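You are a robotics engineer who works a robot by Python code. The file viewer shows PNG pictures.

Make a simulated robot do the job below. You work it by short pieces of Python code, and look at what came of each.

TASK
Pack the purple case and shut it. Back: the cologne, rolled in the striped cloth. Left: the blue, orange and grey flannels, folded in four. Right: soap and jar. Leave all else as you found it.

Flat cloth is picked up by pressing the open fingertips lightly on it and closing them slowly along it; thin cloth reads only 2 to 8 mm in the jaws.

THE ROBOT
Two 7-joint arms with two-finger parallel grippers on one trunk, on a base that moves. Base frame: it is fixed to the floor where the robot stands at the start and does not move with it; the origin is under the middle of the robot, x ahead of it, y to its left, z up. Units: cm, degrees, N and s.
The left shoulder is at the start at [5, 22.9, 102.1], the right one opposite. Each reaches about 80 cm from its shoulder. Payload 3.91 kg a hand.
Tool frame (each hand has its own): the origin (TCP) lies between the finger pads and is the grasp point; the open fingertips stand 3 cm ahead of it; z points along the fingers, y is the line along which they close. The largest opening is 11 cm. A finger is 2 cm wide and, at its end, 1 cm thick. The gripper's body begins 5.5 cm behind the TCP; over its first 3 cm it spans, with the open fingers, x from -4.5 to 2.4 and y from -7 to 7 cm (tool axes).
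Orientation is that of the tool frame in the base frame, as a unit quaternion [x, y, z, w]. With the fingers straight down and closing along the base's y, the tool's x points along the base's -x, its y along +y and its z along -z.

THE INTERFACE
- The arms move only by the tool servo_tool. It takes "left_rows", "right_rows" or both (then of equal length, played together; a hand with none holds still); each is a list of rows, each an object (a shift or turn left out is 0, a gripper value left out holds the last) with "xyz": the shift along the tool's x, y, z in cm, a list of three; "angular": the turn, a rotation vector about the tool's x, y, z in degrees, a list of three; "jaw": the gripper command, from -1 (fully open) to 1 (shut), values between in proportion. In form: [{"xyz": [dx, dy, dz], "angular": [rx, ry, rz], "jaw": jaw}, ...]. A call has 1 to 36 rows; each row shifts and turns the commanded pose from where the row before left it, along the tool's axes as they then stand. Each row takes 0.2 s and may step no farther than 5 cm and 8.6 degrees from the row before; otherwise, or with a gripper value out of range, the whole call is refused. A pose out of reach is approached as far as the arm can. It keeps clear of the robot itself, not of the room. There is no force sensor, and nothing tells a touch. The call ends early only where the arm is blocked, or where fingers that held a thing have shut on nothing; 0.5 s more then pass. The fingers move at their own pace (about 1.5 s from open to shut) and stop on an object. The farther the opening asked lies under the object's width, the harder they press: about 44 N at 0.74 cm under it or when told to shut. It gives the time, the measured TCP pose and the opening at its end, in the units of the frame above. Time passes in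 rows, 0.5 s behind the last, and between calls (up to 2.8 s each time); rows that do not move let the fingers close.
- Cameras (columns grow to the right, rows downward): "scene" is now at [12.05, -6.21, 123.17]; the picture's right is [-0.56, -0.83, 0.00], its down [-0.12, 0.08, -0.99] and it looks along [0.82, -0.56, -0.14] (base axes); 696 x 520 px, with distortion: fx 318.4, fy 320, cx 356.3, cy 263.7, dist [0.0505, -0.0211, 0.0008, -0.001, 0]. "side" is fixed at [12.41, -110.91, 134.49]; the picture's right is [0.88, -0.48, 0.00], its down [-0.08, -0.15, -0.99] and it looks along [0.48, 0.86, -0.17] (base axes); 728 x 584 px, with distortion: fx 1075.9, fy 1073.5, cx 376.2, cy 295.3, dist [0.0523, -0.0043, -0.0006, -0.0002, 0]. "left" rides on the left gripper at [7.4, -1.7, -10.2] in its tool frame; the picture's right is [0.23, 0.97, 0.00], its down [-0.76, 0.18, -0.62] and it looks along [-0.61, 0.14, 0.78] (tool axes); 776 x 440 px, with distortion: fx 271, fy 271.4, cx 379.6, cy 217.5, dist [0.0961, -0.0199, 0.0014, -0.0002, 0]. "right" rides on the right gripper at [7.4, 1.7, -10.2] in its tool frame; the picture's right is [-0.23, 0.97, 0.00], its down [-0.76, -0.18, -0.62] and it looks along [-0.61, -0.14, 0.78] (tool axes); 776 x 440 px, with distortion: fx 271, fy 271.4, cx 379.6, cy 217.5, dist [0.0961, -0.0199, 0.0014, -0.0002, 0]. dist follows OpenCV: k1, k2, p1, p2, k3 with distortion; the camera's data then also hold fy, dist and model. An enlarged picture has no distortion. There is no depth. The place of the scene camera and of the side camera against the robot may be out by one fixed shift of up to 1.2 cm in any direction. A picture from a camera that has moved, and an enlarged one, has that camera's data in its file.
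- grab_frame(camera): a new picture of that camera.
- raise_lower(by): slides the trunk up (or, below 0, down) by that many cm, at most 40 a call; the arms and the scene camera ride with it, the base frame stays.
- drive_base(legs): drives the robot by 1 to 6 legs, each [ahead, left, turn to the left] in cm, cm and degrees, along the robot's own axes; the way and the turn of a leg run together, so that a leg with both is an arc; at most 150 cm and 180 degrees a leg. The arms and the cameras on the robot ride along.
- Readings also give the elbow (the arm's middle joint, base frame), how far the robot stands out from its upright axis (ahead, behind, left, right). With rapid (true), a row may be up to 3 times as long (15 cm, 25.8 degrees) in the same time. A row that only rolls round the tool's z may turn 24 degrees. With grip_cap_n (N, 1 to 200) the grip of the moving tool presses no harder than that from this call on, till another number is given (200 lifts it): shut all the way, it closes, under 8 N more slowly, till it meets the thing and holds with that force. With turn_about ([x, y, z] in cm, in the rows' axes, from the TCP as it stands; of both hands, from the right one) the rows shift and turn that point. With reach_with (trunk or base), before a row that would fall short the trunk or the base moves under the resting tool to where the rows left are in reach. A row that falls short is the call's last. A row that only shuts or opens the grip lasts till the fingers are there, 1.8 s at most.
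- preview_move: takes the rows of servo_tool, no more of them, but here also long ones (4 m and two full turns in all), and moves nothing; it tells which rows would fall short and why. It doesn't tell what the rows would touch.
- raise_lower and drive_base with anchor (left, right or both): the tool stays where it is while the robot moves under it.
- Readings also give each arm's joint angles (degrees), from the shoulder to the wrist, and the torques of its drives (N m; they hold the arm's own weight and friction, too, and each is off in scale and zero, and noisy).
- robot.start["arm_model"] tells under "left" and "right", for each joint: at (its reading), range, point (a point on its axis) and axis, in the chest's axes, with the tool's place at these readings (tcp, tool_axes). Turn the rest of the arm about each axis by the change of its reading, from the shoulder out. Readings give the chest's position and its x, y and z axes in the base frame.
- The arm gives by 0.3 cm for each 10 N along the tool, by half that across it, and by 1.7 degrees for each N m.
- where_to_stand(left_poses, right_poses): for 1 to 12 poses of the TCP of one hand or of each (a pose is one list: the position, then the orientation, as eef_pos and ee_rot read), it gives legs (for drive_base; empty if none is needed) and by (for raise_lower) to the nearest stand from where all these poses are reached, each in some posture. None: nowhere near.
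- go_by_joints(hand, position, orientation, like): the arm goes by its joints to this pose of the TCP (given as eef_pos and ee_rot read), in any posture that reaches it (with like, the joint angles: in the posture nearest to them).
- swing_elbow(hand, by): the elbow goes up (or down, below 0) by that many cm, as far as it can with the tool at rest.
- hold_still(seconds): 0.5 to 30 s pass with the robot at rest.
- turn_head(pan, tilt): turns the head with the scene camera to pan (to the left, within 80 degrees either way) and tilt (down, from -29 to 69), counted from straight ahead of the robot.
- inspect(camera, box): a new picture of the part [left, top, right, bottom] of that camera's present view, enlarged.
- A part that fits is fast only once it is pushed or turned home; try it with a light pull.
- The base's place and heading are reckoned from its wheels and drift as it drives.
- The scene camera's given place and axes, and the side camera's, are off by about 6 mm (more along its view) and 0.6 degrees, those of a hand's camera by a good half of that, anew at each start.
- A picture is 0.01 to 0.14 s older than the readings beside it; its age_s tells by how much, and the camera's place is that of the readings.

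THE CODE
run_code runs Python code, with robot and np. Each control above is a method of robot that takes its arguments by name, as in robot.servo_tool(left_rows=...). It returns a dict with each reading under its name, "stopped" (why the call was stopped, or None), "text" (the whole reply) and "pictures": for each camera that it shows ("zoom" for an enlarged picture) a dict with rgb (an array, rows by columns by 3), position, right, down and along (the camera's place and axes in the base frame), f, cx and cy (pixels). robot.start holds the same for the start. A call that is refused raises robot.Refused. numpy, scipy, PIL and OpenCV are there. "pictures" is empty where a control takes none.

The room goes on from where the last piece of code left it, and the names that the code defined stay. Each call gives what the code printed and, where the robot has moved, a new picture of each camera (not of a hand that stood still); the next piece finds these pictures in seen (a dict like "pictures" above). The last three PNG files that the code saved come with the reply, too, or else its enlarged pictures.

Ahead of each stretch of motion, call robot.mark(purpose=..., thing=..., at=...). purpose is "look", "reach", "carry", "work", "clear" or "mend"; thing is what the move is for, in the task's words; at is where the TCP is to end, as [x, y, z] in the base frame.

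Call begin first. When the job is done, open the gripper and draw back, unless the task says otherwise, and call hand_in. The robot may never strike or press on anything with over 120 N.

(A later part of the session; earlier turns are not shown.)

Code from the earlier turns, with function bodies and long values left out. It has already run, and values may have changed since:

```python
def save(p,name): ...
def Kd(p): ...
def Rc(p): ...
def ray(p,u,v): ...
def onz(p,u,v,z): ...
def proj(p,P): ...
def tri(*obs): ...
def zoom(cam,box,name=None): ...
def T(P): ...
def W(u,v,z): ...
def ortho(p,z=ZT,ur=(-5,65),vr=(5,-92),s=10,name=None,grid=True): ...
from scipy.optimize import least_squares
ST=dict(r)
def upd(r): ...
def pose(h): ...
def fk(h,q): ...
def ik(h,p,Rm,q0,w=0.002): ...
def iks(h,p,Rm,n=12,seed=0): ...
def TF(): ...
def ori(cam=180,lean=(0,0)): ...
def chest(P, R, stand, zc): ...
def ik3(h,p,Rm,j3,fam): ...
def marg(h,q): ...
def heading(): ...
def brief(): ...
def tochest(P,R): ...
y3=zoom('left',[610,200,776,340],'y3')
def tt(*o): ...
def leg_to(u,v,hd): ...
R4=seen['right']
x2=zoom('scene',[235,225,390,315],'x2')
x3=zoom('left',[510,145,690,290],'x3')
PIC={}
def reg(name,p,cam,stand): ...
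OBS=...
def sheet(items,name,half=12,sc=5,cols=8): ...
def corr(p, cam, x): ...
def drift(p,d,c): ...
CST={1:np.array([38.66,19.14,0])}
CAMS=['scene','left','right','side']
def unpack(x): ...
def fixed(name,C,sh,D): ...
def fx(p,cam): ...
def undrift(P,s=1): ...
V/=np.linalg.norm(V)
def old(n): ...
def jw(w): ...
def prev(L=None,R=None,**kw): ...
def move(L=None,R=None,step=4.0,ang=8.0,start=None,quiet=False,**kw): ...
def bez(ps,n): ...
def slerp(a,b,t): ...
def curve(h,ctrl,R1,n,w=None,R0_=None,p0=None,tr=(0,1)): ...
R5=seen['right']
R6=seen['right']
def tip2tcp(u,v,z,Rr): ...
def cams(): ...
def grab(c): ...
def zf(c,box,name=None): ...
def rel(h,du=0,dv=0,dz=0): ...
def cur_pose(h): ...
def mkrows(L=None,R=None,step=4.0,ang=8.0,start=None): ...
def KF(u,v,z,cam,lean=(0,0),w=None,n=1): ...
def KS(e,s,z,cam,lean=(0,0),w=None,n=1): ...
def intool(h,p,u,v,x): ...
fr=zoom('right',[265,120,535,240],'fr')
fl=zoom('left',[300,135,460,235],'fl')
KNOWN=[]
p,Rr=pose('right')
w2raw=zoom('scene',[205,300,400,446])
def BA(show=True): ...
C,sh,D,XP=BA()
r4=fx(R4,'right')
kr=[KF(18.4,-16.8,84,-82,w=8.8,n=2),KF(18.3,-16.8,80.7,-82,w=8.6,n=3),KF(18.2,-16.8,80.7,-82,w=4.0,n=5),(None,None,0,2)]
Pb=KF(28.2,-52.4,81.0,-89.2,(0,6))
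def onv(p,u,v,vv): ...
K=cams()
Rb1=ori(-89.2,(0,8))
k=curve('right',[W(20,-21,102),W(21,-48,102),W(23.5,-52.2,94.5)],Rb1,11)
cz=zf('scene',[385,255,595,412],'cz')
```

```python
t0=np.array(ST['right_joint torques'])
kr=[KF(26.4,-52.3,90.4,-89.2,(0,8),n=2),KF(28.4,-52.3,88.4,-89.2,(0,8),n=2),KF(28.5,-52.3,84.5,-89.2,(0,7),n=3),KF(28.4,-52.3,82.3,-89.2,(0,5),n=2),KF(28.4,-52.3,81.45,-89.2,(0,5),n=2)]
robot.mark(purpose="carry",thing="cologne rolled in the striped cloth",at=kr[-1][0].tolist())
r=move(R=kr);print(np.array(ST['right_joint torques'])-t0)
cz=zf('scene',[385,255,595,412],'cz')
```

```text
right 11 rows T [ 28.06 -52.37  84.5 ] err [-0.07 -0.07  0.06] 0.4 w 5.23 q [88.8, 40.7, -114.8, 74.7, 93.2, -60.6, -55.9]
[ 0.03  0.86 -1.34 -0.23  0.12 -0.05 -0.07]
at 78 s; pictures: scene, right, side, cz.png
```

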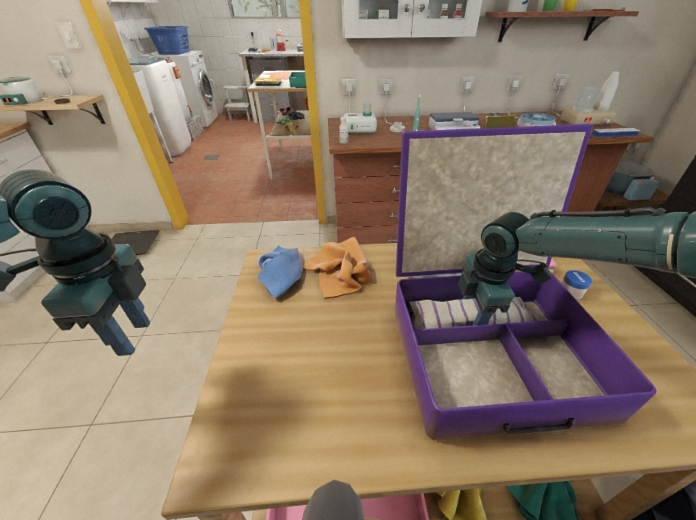

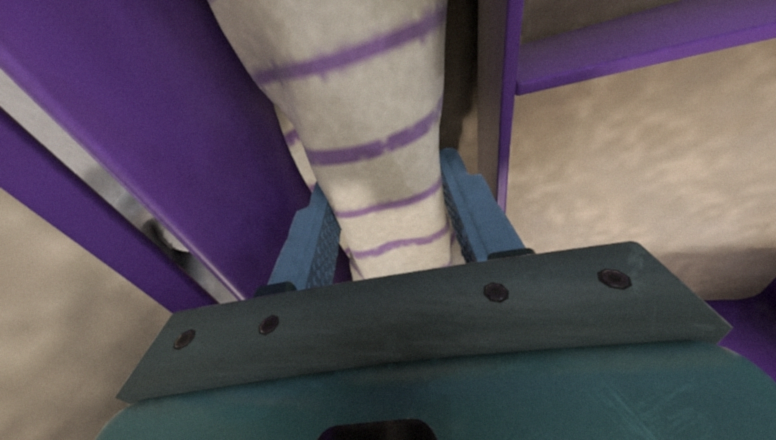

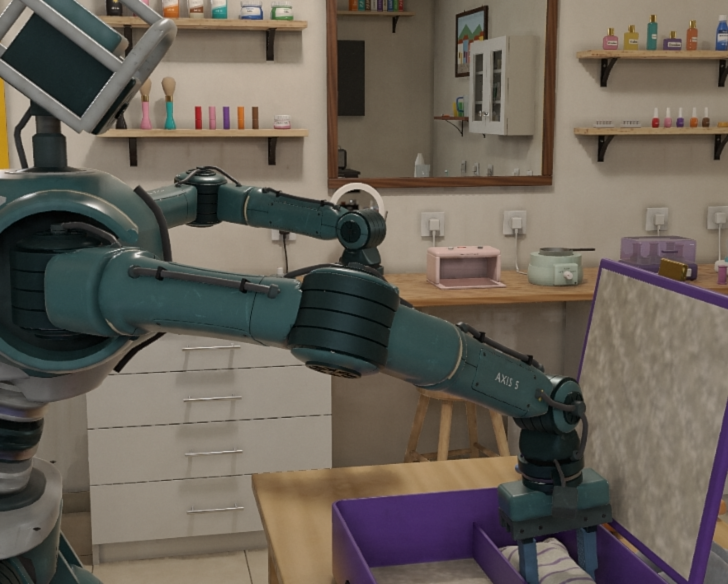

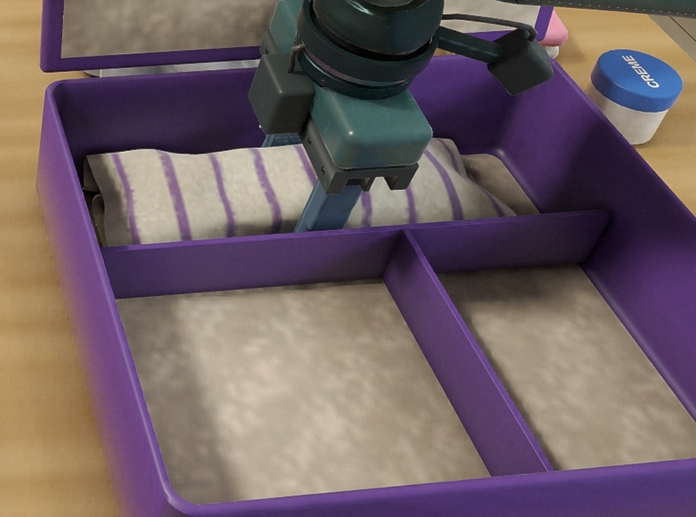

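```python
robot.mark(purpose="clear",thing="cologne rolled in the striped cloth",at=W(16,-42,101).tolist())
kr=[KF(28.45,-52.3,81.2,-89.2,(0,5),n=1),(None,None,6.3,3),(None,None,None,1),KF(28.3,-52.3,85.5,-89.2,(0,5),n=3)]
p1=kr[-1]
kr+=curve('right',[W(27,-52.3,96),W(21,-49,101),W(14,-42,101)],ori(-90),6,w=5,R0_=p1[1],p0=p1[0])
r=move(R=kr)
b1=zf('scene',[240,230,330,305],'b1');b2=zf('left',[480,215,660,320],'b2');cz=zf('scene',[385,255,595,412],'cz')
```

```text
right 16 rows T [ 13.84 -42.13 100.86] err [-0.16 -0.13 -0.14] 0.4 w 5.02 q [111.6, 46.1, -110.9, 113.9, 101.4, -79.6, -25.3]
at 82 s; pictures: scene, right, side, b1.png, b2.png, cz.png
```

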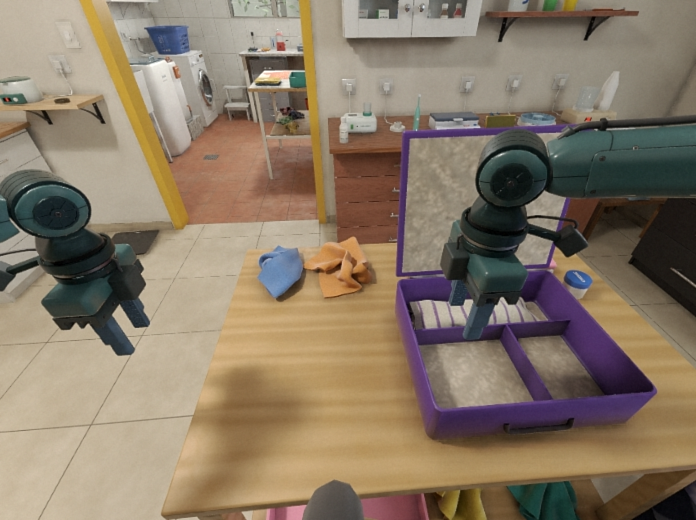

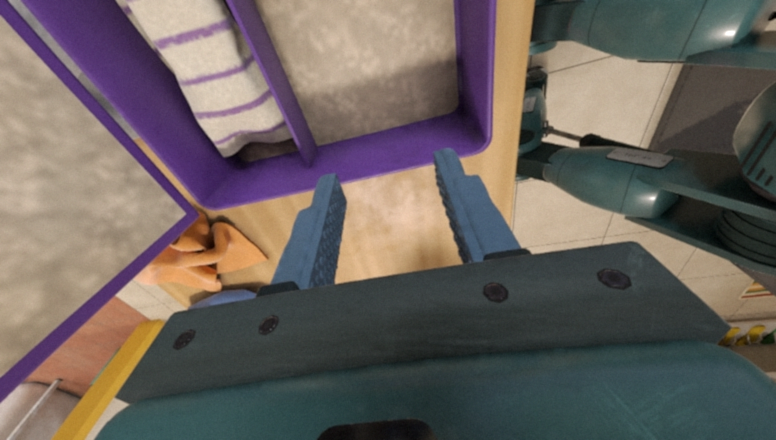

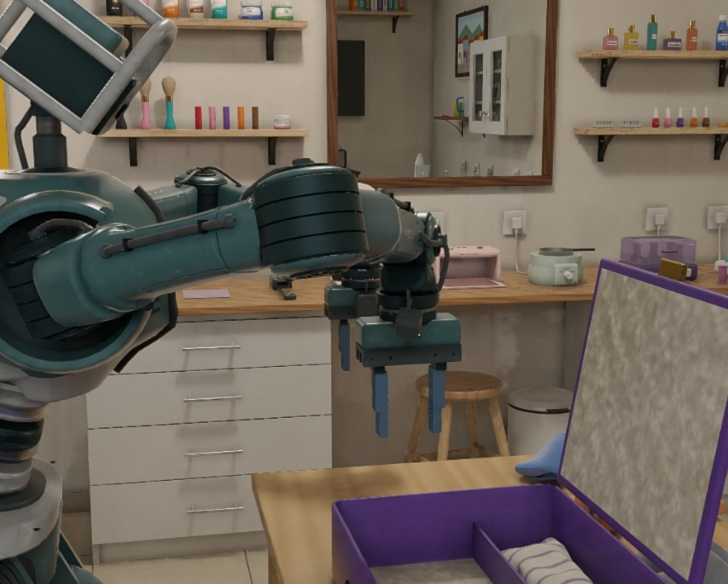

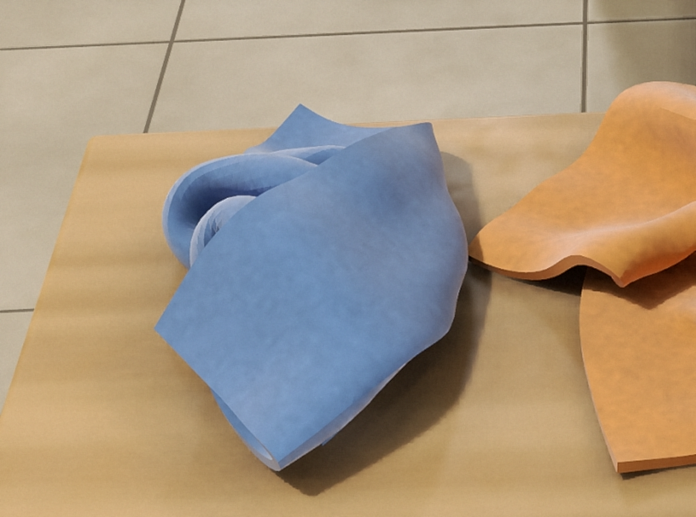

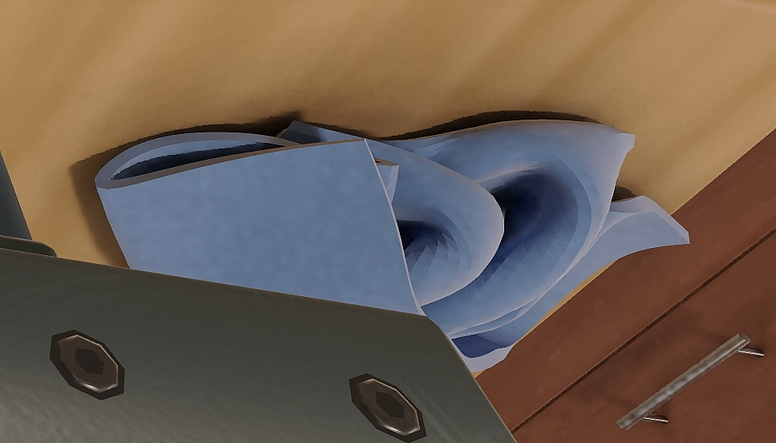

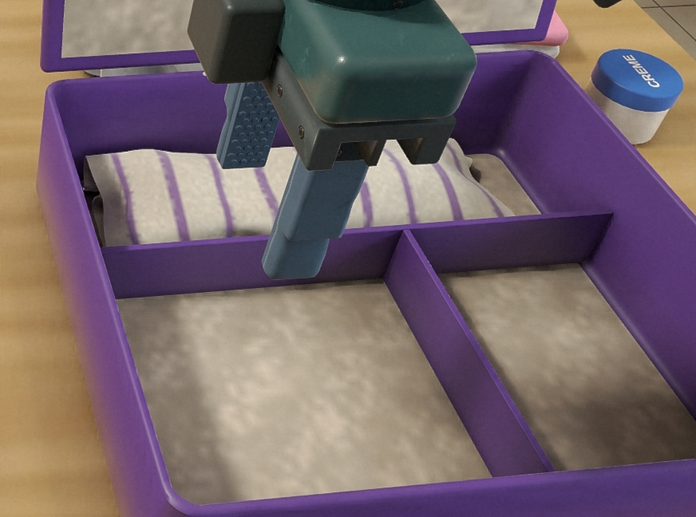

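```python
X3=fx(x3,'left');X2=fx(x2,'scene')
print('A',tt((b1,155,328),(b2,367,140),(X3,364,78)))
print('nearfold',tt((b1,279,469),(b2,101,187),(X3,198,120)))
print('C',tt((b1,301,104),(b2,690,243),(X3,553,166)))
print('far fold',tt((b1,430,123),(X3,443,243)))
print('second',tt((b2,398,167),(X3,383,98)))
print('bottom',T(onz(b2,295,122,80.3)),T(onz(X3,318,84,80.3)))
print('loop',tt((b2,634,135),(X3,521,88)))
for u,v in [(300,143),(230,157),(170,171),(385,200),(400,240),(417,300)]: print([T(onz(b2,u,v,z)) for z in(82.5,83.5)])
print([T(onz(b1,u,v,83)) for u,v in [(190,368),(230,412),(180,285),(210,245),(260,195),(340,148)]])
print('orange',T(onz(b1,618,462,80.35)),tt((b1,470,260),(fx(y3,'left'),603,212)))
```

```text
A (array([43.8 , -5.58, 82.44]), array([0.05, 0.08, 0.08]))
nearfold (array([ 38.01, -10.32,  81.17]), array([0.21, 0.19, 0.05]))
C (array([59.38, -8.54, 80.83]), array([0.07, 0.07, 0.03]))
far fold (array([ 55.92, -14.12,  82.03]), array([0.07, 0.07]))
second (array([45.72, -6.5 , 82.24]), array([0.02, 0.02]))
bottom [43.53 -7.01 80.3 ] [43.64 -7.28 80.3 ]
loop (array([54.28, -4.93, 80.37]), array([0.03, 0.03]))
[array([41.96, -6.08, 82.5 ]), array([40.93, -5.29, 83.5 ])]
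[array([40.27, -7.1 , 82.5 ]), array([39.3 , -6.27, 83.5 ])]
[array([38.84, -8.07, 82.5 ]), array([37.93, -7.2 , 83.5 ])]
[array([45.99, -7.68, 82.5 ]), array([44.8 , -6.83, 83.5 ])]
[array([47.66, -9.23, 82.5 ]), array([46.39, -8.31, 83.5 ])]
[array([ 50.19, -11.79,  82.5 ]), array([ 48.82, -10.77,  83.5 ])]
[array([40.89, -7.29, 83.  ]), array([38.61, -8.92, 83.  ]), array([45.32, -6.27, 83.  ]), array([47.51, -6.99, 83.  ]), array([50.34, -8.4 , 83.  ]), array([ 53.06, -11.04,  83.  ])]
orange [ 38.   -21.38  80.35] (array([ 48.89, -15.93,  80.58]), array([0.05, 0.05]))
at 82 s; pictures: none, as the robot has not moved
```

```python
def KP(u,v,z,Rr,w,toward,n=1,cmdw=None):
    """pad tip edge of the finger on the side `toward` (table-frame vector) at (u,v,z)"""
    y=Rr.apply([0,1,0]);y=y*np.sign(y@(TF()@np.array(toward,float)))
    return (W(u,v,z)-Rr.apply([0,0,3.0])-y*w/2,Rr,w if cmdw is None else cmdw,n)
Ra=ori(43,(-47,56));e=np.array([np.cos(np.radians(-47)),np.sin(np.radians(-47))]);E=np.array([43.1,-6.15])
pre=KP(*(E-2.2*e),81.8,Ra,3.0,(0,0,-1))
print(T(pre[0]))
k=curve('left',[W(28,6,96),pre[0]-5*Ra.apply([0,0,1]),pre[0]],Ra,11,w=3.0,tr=(0,0.9))
prev(L=k+[KP(*(E+1.6*e),81.2,Ra,3.0,(0,0,-1))])
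robot.mark(purpose="reach",thing="blue flannel",at=KP(*(E+1.6*e),81.2,Ra,3.0,(0,0,-1))[0].tolist())
r=move(L=k,step=4.5)
a=zf('left',[270,60,530,280],'a')
```

```text
[40.48 -3.34 84.72]
preview 12 rows: every row is in reach
left 11 rows T [40.42 -3.38 84.84] err [-0.06 -0.04  0.12] 0.4 w 2.99 q [59.9, 31.1, -70.2, 47.2, 120.7, -35.3, -155.8]
at 84 s; pictures: scene, left, side, a.png
```

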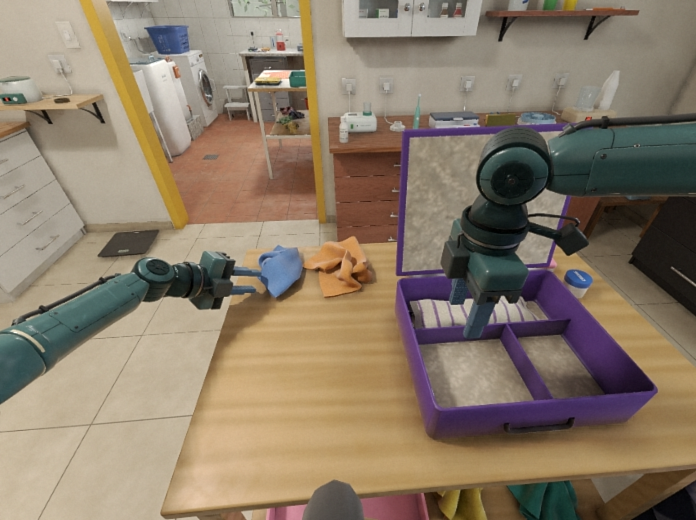

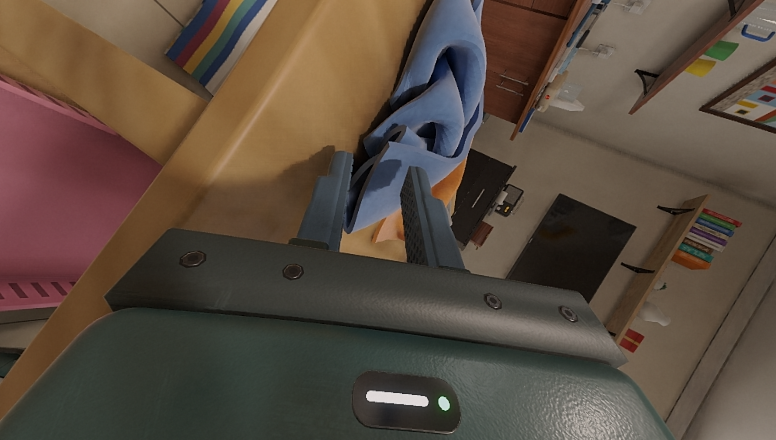

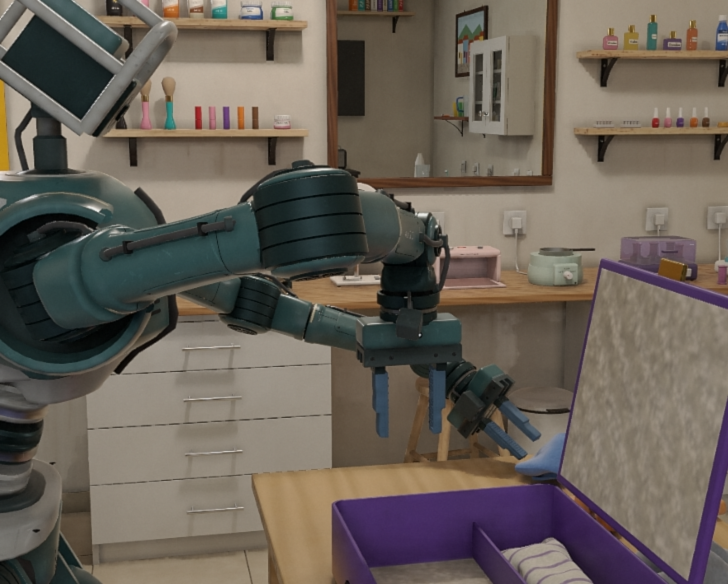

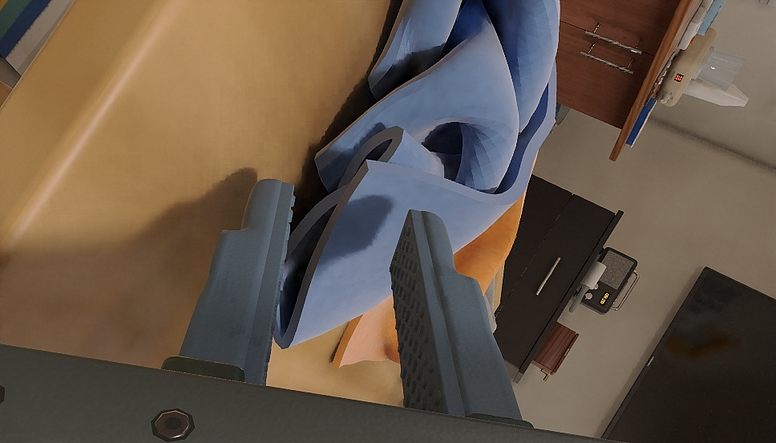

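```python
b3=zf('scene',[215,235,305,305],'b3')
print('A',tt((a,367,162),(b1,155,328)),tt((a,367,162),(b2,367,140)))
print('fold2',tt((a,401,128),(b2,398,167)),'bottom',tt((a,316,156),(b2,295,122)),'nearfold',tt((a,283,347),(b2,101,187)))
print('lower edge',[tt((a,u,v),(b2,x,y)) for u,v,x,y in [(318,207,280,137),(297,235,220,133)]])
p,Rr=pose('left');print('pad corners',[T(p+Rr.apply([x,s*1.5,3])) for s in(-1,1) for x in(1,-1)])
print(proj(b3,[p+Rr.apply([x,s*1.5,3]) for s in(-1,1) for x in(1,-1)]))
```

```text
A (array([44.1 , -5.51, 82.37]), array([0.18, 0.18])) (array([44.24, -5.77, 82.28]), array([0.12, 0.12]))
fold2 (array([45.92, -6.59, 82.24]), array([0.12, 0.12])) bottom (array([44.24, -7.53, 79.75]), array([0.12, 0.12])) nearfold (array([ 38.21, -10.35,  81.35]), array([0.08, 0.08]))
lower edge [(array([42.72, -7.15, 81.1 ]), array([0.06, 0.06])), (array([41.68, -8.16, 80.36]), array([0.2, 0.2]))]
pad corners [array([42.28, -3.92, 81.93]), array([40.82, -5.28, 81.93]), array([43.42, -5.13, 84.43]), array([41.96, -6.49, 84.43])]
[[266.79 354.57]
 [302.43 383.22]
 [295.78 269.42]
 [332.13 297.07]]
at 84 s; pictures: b3.png
```

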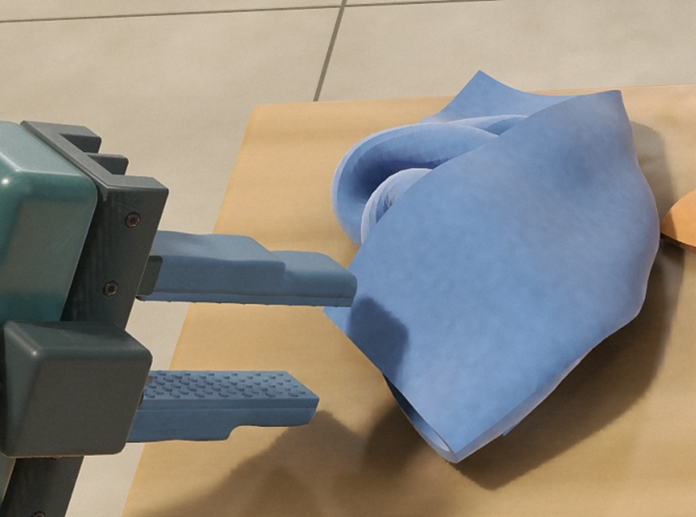

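```python
E=np.array([43.6,-6.0])
kl=[KP(*(E-0.6*e),81.4,Ra,3.0,(0,0,-1),n=2),KP(*(E+0.75*e),81.4,Ra,3.0,(0,0,-1),n=3),KP(*(E+0.95*e),82.9,Ra,3.0,(0,0,-1),n=3)]
r=move(L=kl)
a=zf('left',[290,80,470,230],'a');b3=zf('scene',[215,235,305,305],'b3')
```

```text
left 8 rows T [43.1  -5.49 85.97] err [-0.03 -0.01  0.15] 0.3 w 2.99 q [63.8, 23.2, -70.7, 35.5, 122.7, -38.0, -159.1]
at 86 s; pictures: scene, left, side, a.png, b3.png
```

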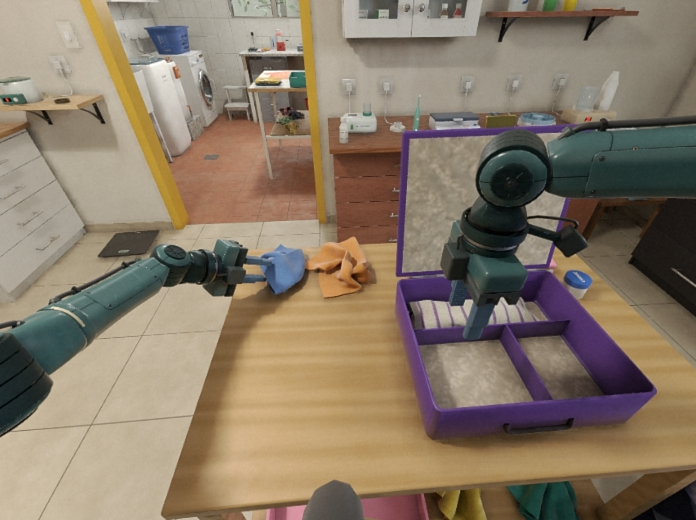

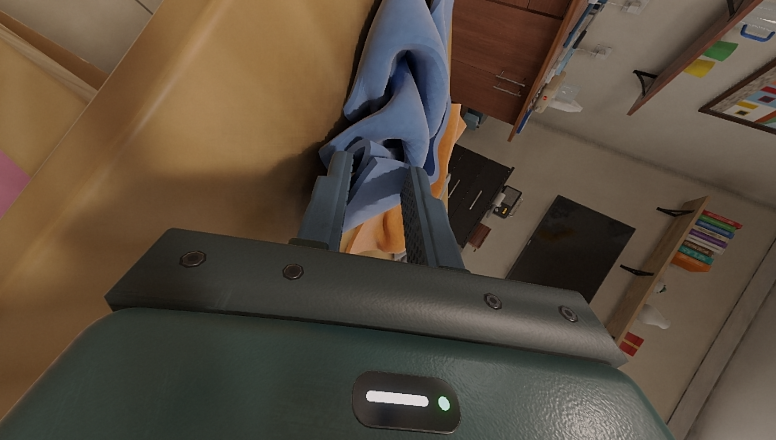

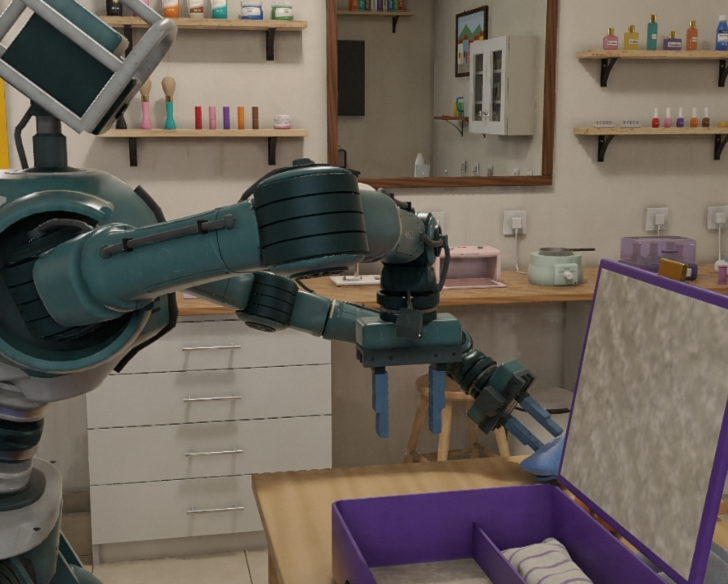

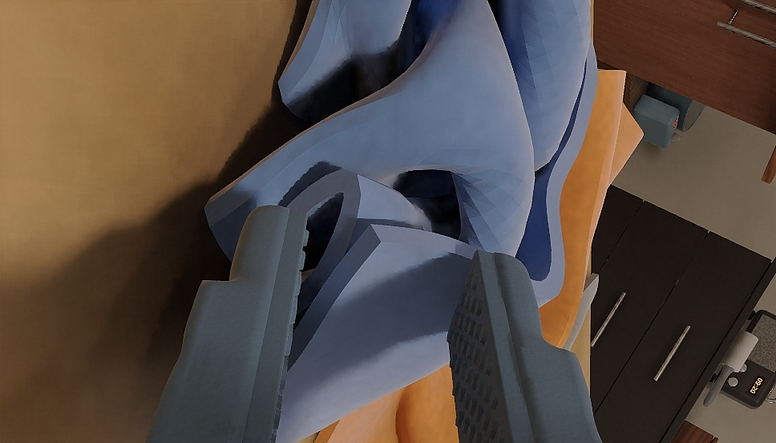

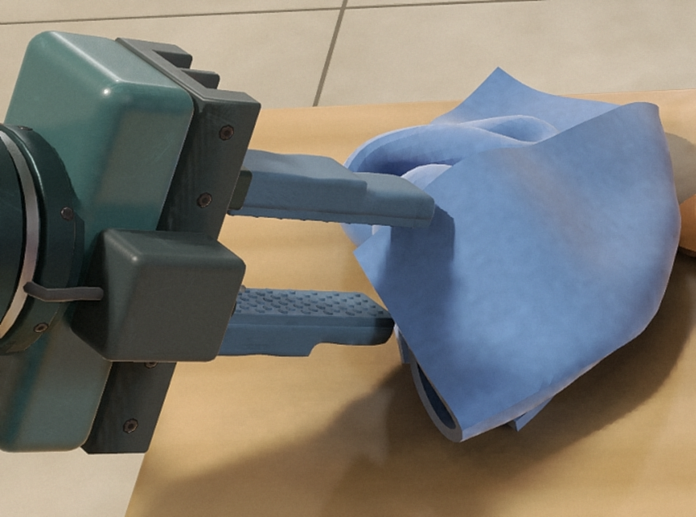

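```python
p,Rr=pose('left');pp=proj(b3,[p+Rr.apply([x,-1.5,3]) for x in(1,-1)]);print(pp)
off=np.mean(np.array([[365,293],[394,320]])-pp,0);print(off)
def totool(h,P): p,Rr=pose(h);return Rr.inv().apply(P-p)
for n,pa,pb in [('A',(372,226),(355,250)),('fold2',(356,175),(405,232))]:
    X,e_=tri((a,*pa),(b3,*(np.array(pb)-off)));print(n,T(X),totool('left',X),e_)
```

```text
[[342.15 275.27]
 [378.17 302.25]]
[19.34 17.74]
A [45.39 -5.97 84.34] [ 1.35 -0.29  2.5 ] [0.13 0.13]
fold2 [46.69 -7.11 83.35] [ 1.51 -0.16  4.48] [0.64 0.64]
at 86 s; pictures: none, as the robot has not moved
```

```python
def tl(h,d,base=None):
    p,Rr=cur_pose(h) if base is None else base;return p+Rr.apply(d)
kl=[(tl('left',[0.6,0.6,0.3]),None,3.0,2),(tl('left',[0.6,0.1,0.9]),None,1.8,2),(tl('left',[0.6,-0.5,1.2]),None,0,3),(None,None,0,2)]
r=move(L=kl,grip_cap_n=35)
a=zf('left',[290,80,470,230],'a');b3=zf('scene',[215,235,305,305],'b3')
```

```text
left 9 rows T [44.06 -5.63 84.87] err [ 0.01 -0.02  0.13] 0.4 w 0.36 q [64.4, 16.7, -66.9, 22.7, 124.5, -42.0, -167.1]
at 88 s; pictures: scene, left, side, a.png, b3.png
```

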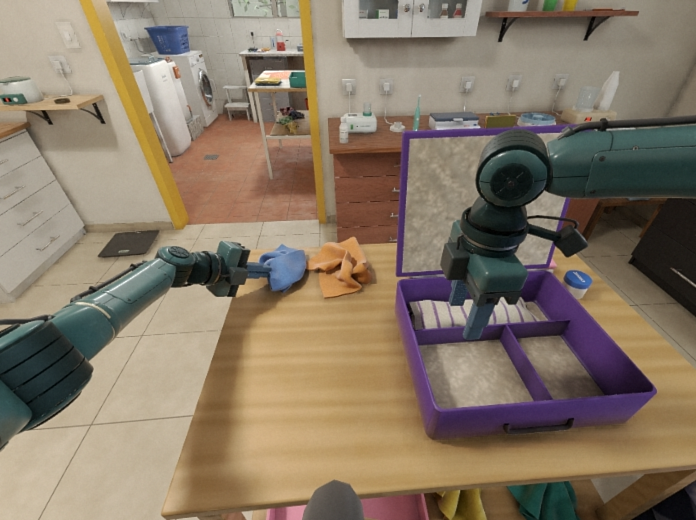

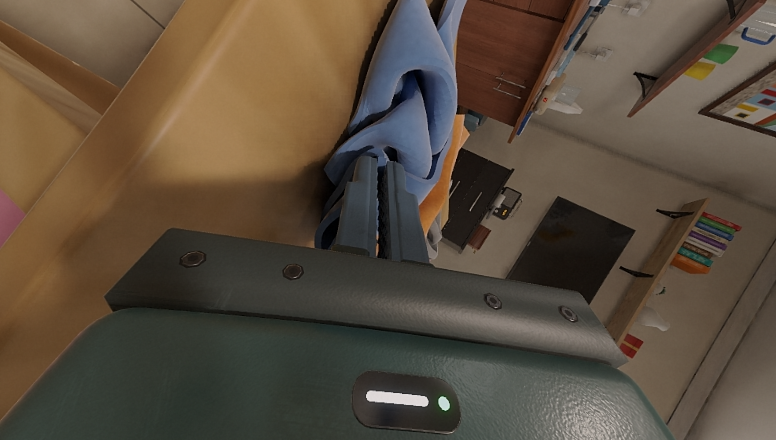

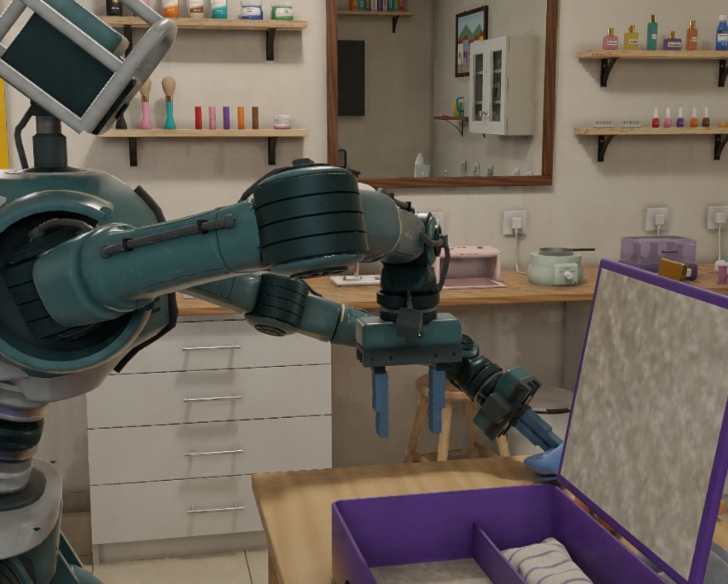

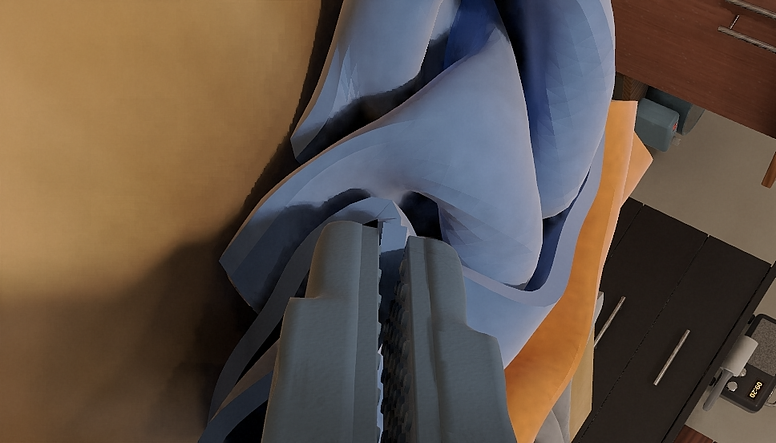

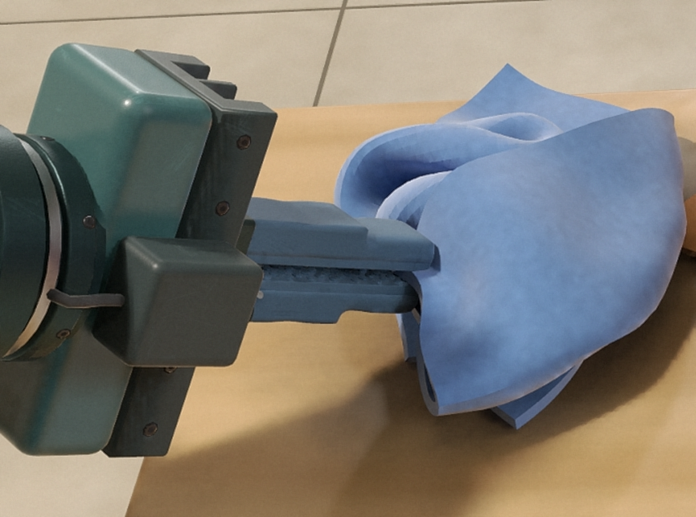

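```python
Rh=ori(90,(-30,40));Ph=tip2tcp(20,-9,114,Rh)
k=curve('left',[W(42,-4,100),W(32,-4,116),Ph],Rh,16,tr=(0.05,0.9))
prev(L=k)
robot.mark(purpose="work",thing="blue flannel",at=Ph.tolist())
r=move(L=k,step=4.5)
```

```text
preview 16 rows: every row is in reach
left 16 rows T [ 18.12  -7.97 116.24] err [-0.21  0.07 -0.06] 0.5 w 0.34 q [120.1, 57.9, -96.9, 121.9, 89.4, -64.5, -22.1]
at 92 s; pictures: scene, left, side
```

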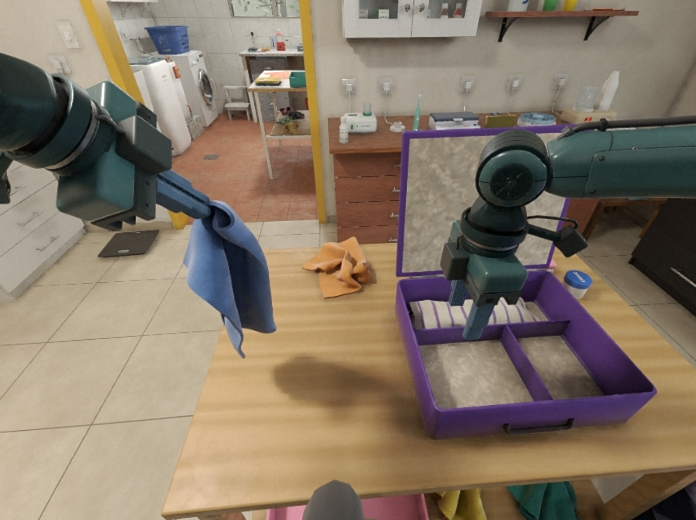

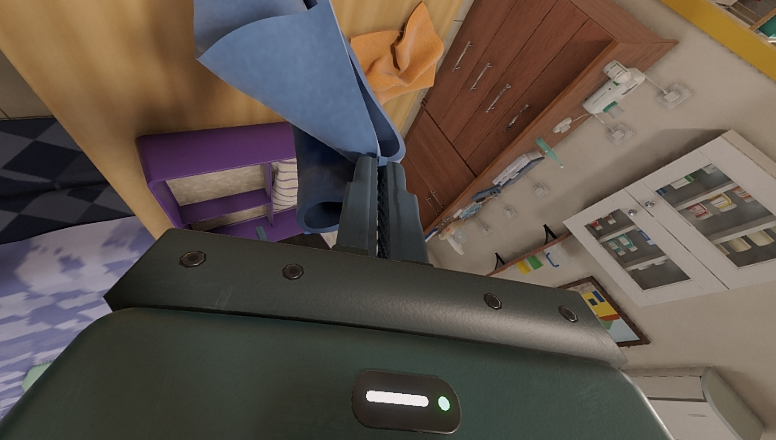

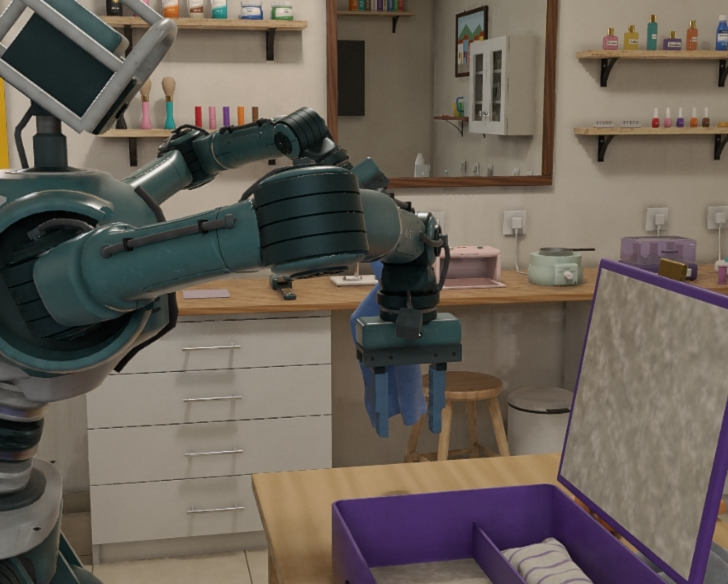

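```python
h1=zf('scene',[120,185,360,365],'h1');h2=zf('side',[270,250,510,445],'h2');h3=zf('left',[130,0,560,245],'h3')
```

```text
at 96 s; pictures: h1.png, h2.png, h3.png
```

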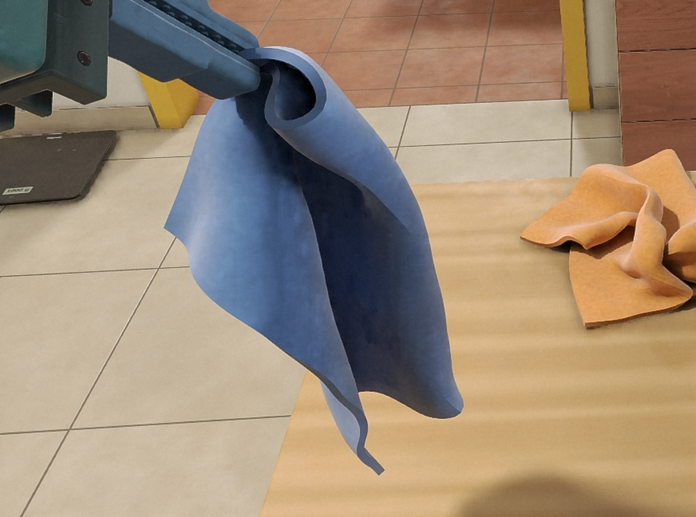

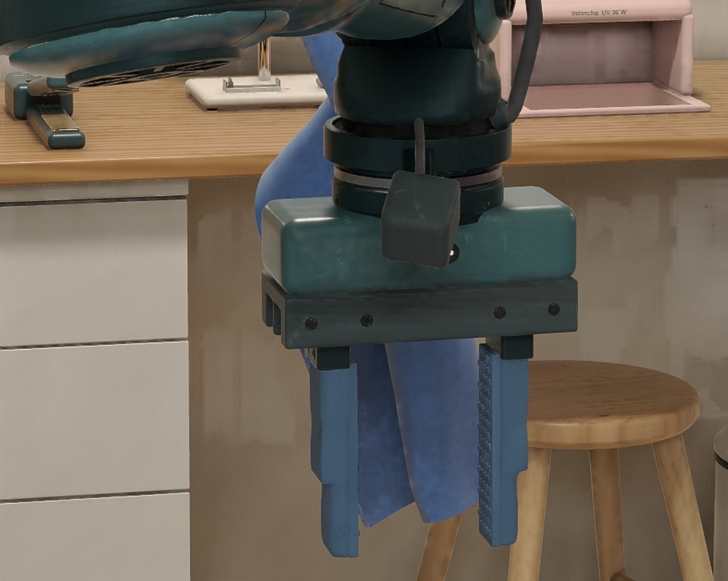

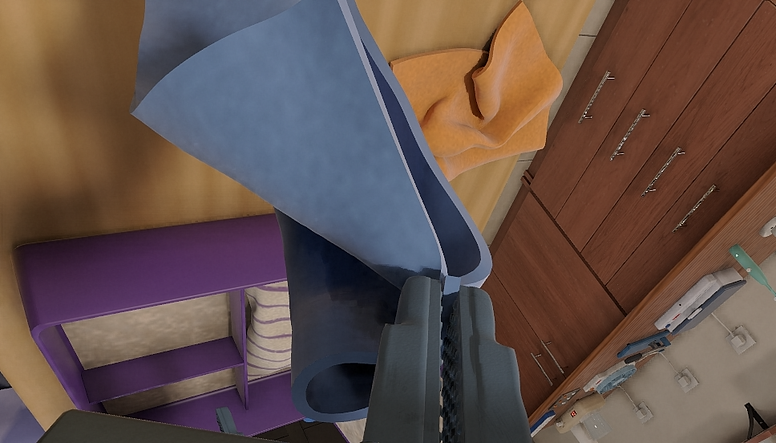

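```python
h4=zf('scene',[180,185,260,245],'h4');h5=zf('left',[290,110,470,245],'h5');h6=zf('scene',[165,235,305,365],'h6')
```

```text
at 99 s; pictures: h4.png, h5.png, h6.png
```

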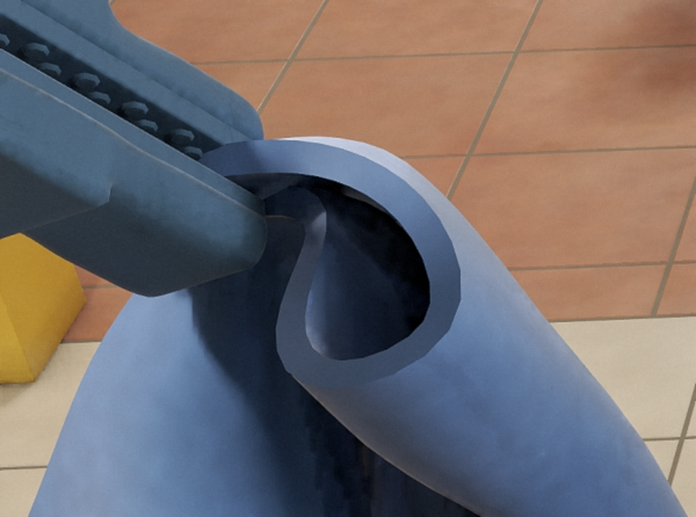

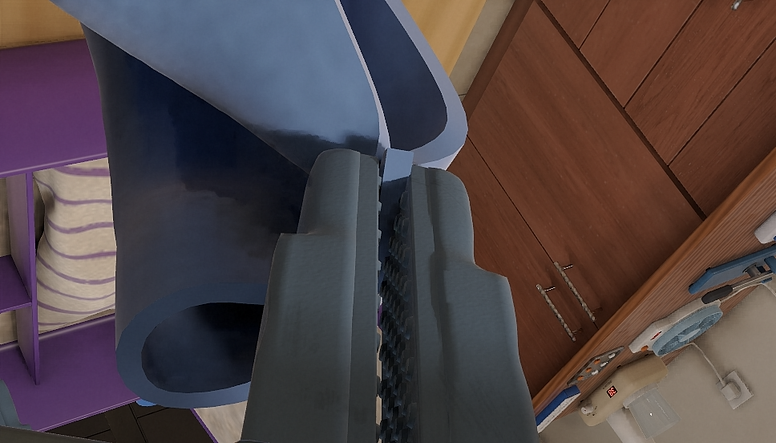

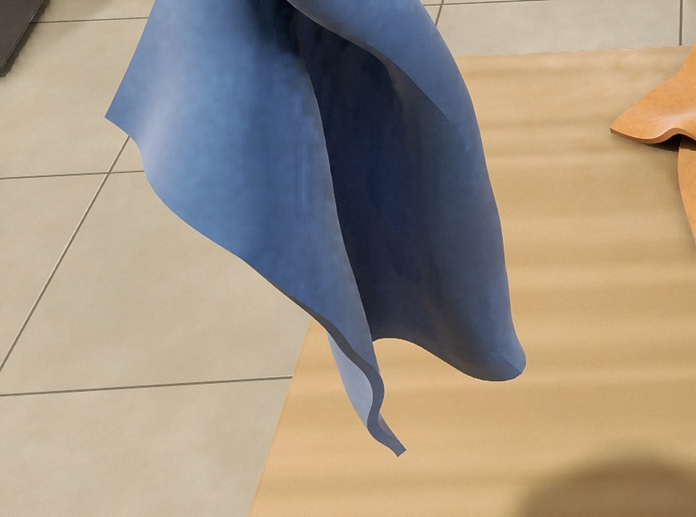

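```python
o,r1=ray(h3,420,200);_,r2=ray(h3,345,0);nn=np.cross(r1,r2)
os_,rs=ray(h6,106,117);t=(o-os_)@nn/(rs@nn);Ap=os_+t*rs
p,Rr=pose('left');tip=p+Rr.apply([0,0,3]);print('tip',T(tip),'Ap',T(Ap),np.linalg.norm(Ap-tip),proj(grab('side'),Ap),proj(grab('left'),Ap))
print('Z',tt((h6,403,455),(h2,367,526)),tt((h6,403,455),(h2,425,522)))
print('fold',tt((h6,505,380),(h2,425,522)))
print('bend',tt((h6,160,200),(h3,131,113)),tt((h6,160,200),(h2,256,205)))
```

```text
tip [ 19.8   -8.93 113.95] Ap [ 18.83  -3.73 106.41] 9.213272944239147 [[383.23 298.  ]] [[315.   -23.91]]
Z (array([18.65, -9.62, 88.46]), array([0.19, 0.19])) (array([20.76, -9.09, 87.62]), array([1.35, 1.35]))
fold (array([ 20.71, -13.81,  89.96]), array([0.06, 0.06]))
bend (array([ 13.65,  -7.28, 107.08]), array([0.08, 0.08])) (array([ 14.63,  -6.39, 104.86]), array([1.11, 1.11]))
at 99 s; pictures: none, as the robot has not moved
```

```python
Z0=W(18.65,-9.62,88.46);dL=W(20,-13,123)-W(19.8,-8.93,113.95);Z1=Z0+dL;print(T(Z1))
Rz=ori(208,(28,95));zz=Rz.apply([0,0,1])
Pz=Z1+np.array([0,0,0.7])-(3+3.5)*zz
kl=[(cur_pose('left')[0]+dL*min(1,(i+1)/8),None,None) for i in range(16)]
kr=curve('right',[W(8,-34,103),Pz-6*zz,Pz],Rz,16,w=4.5)
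for j3 in(-130,-100,-60): print(ik3('right',*tochest(Pz,Rz),j3,'B'))
prev(L=kl,R=kr)
```

```text
[ 18.85 -13.69  97.51]
[  84.17    4.14 -130.    116.32  -28.3   -96.5   121.93]
[  52.39   19.08 -100.    116.32  -47.67  -74.22   94.04]
[ 10.41  11.6  -60.   116.32 -56.22 -39.91  63.25]
preview 16 rows: every row is in reach
at 99 s; pictures: scene, side
```

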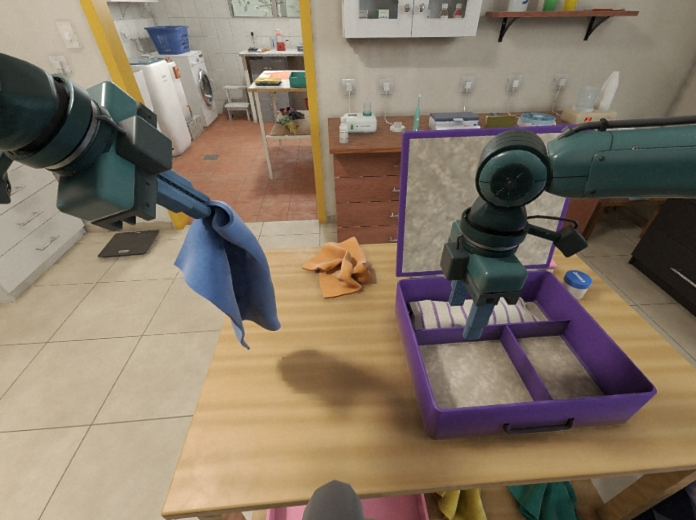

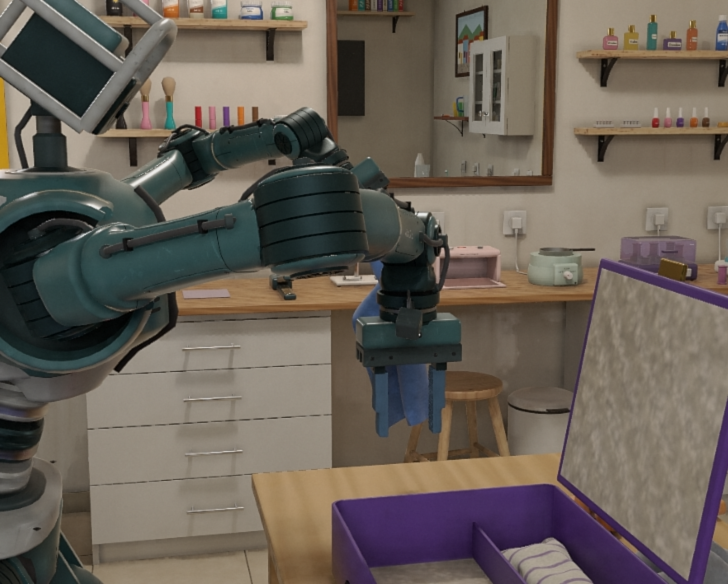

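```python
robot.mark(purpose="reach",thing="blue flannel",at=(Pz+5*zz).tolist())
r=move(L=kl,R=kr,step=4.5)
g=[]
for i in range(2):
    g.append(zf('right',[250,60,530,280],f'g{i}'));print(g[-1]['age_s'])
h6=zf('scene',[165,205,365,355],'h6')
```

```text
left 16 rows T [ 18.24 -12.11 125.34] err [-0.29 -0.   -0.01] 0.6 w 0.34 q [127.7, 46.5, -91.2, 110.4, 99.4, -72.5, -22.1]
right 16 rows T [ 13.07 -16.81  97.61] err [-0.06 -0.08 -0.03] 0.5 w 4.52 q [51.7, 19.1, -99.8, 116.1, -48.7, -74.1, 94.1]
0.066
0.083
at 104 s; pictures: scene, right, left, side, g0.png, g1.png, h6.png
```

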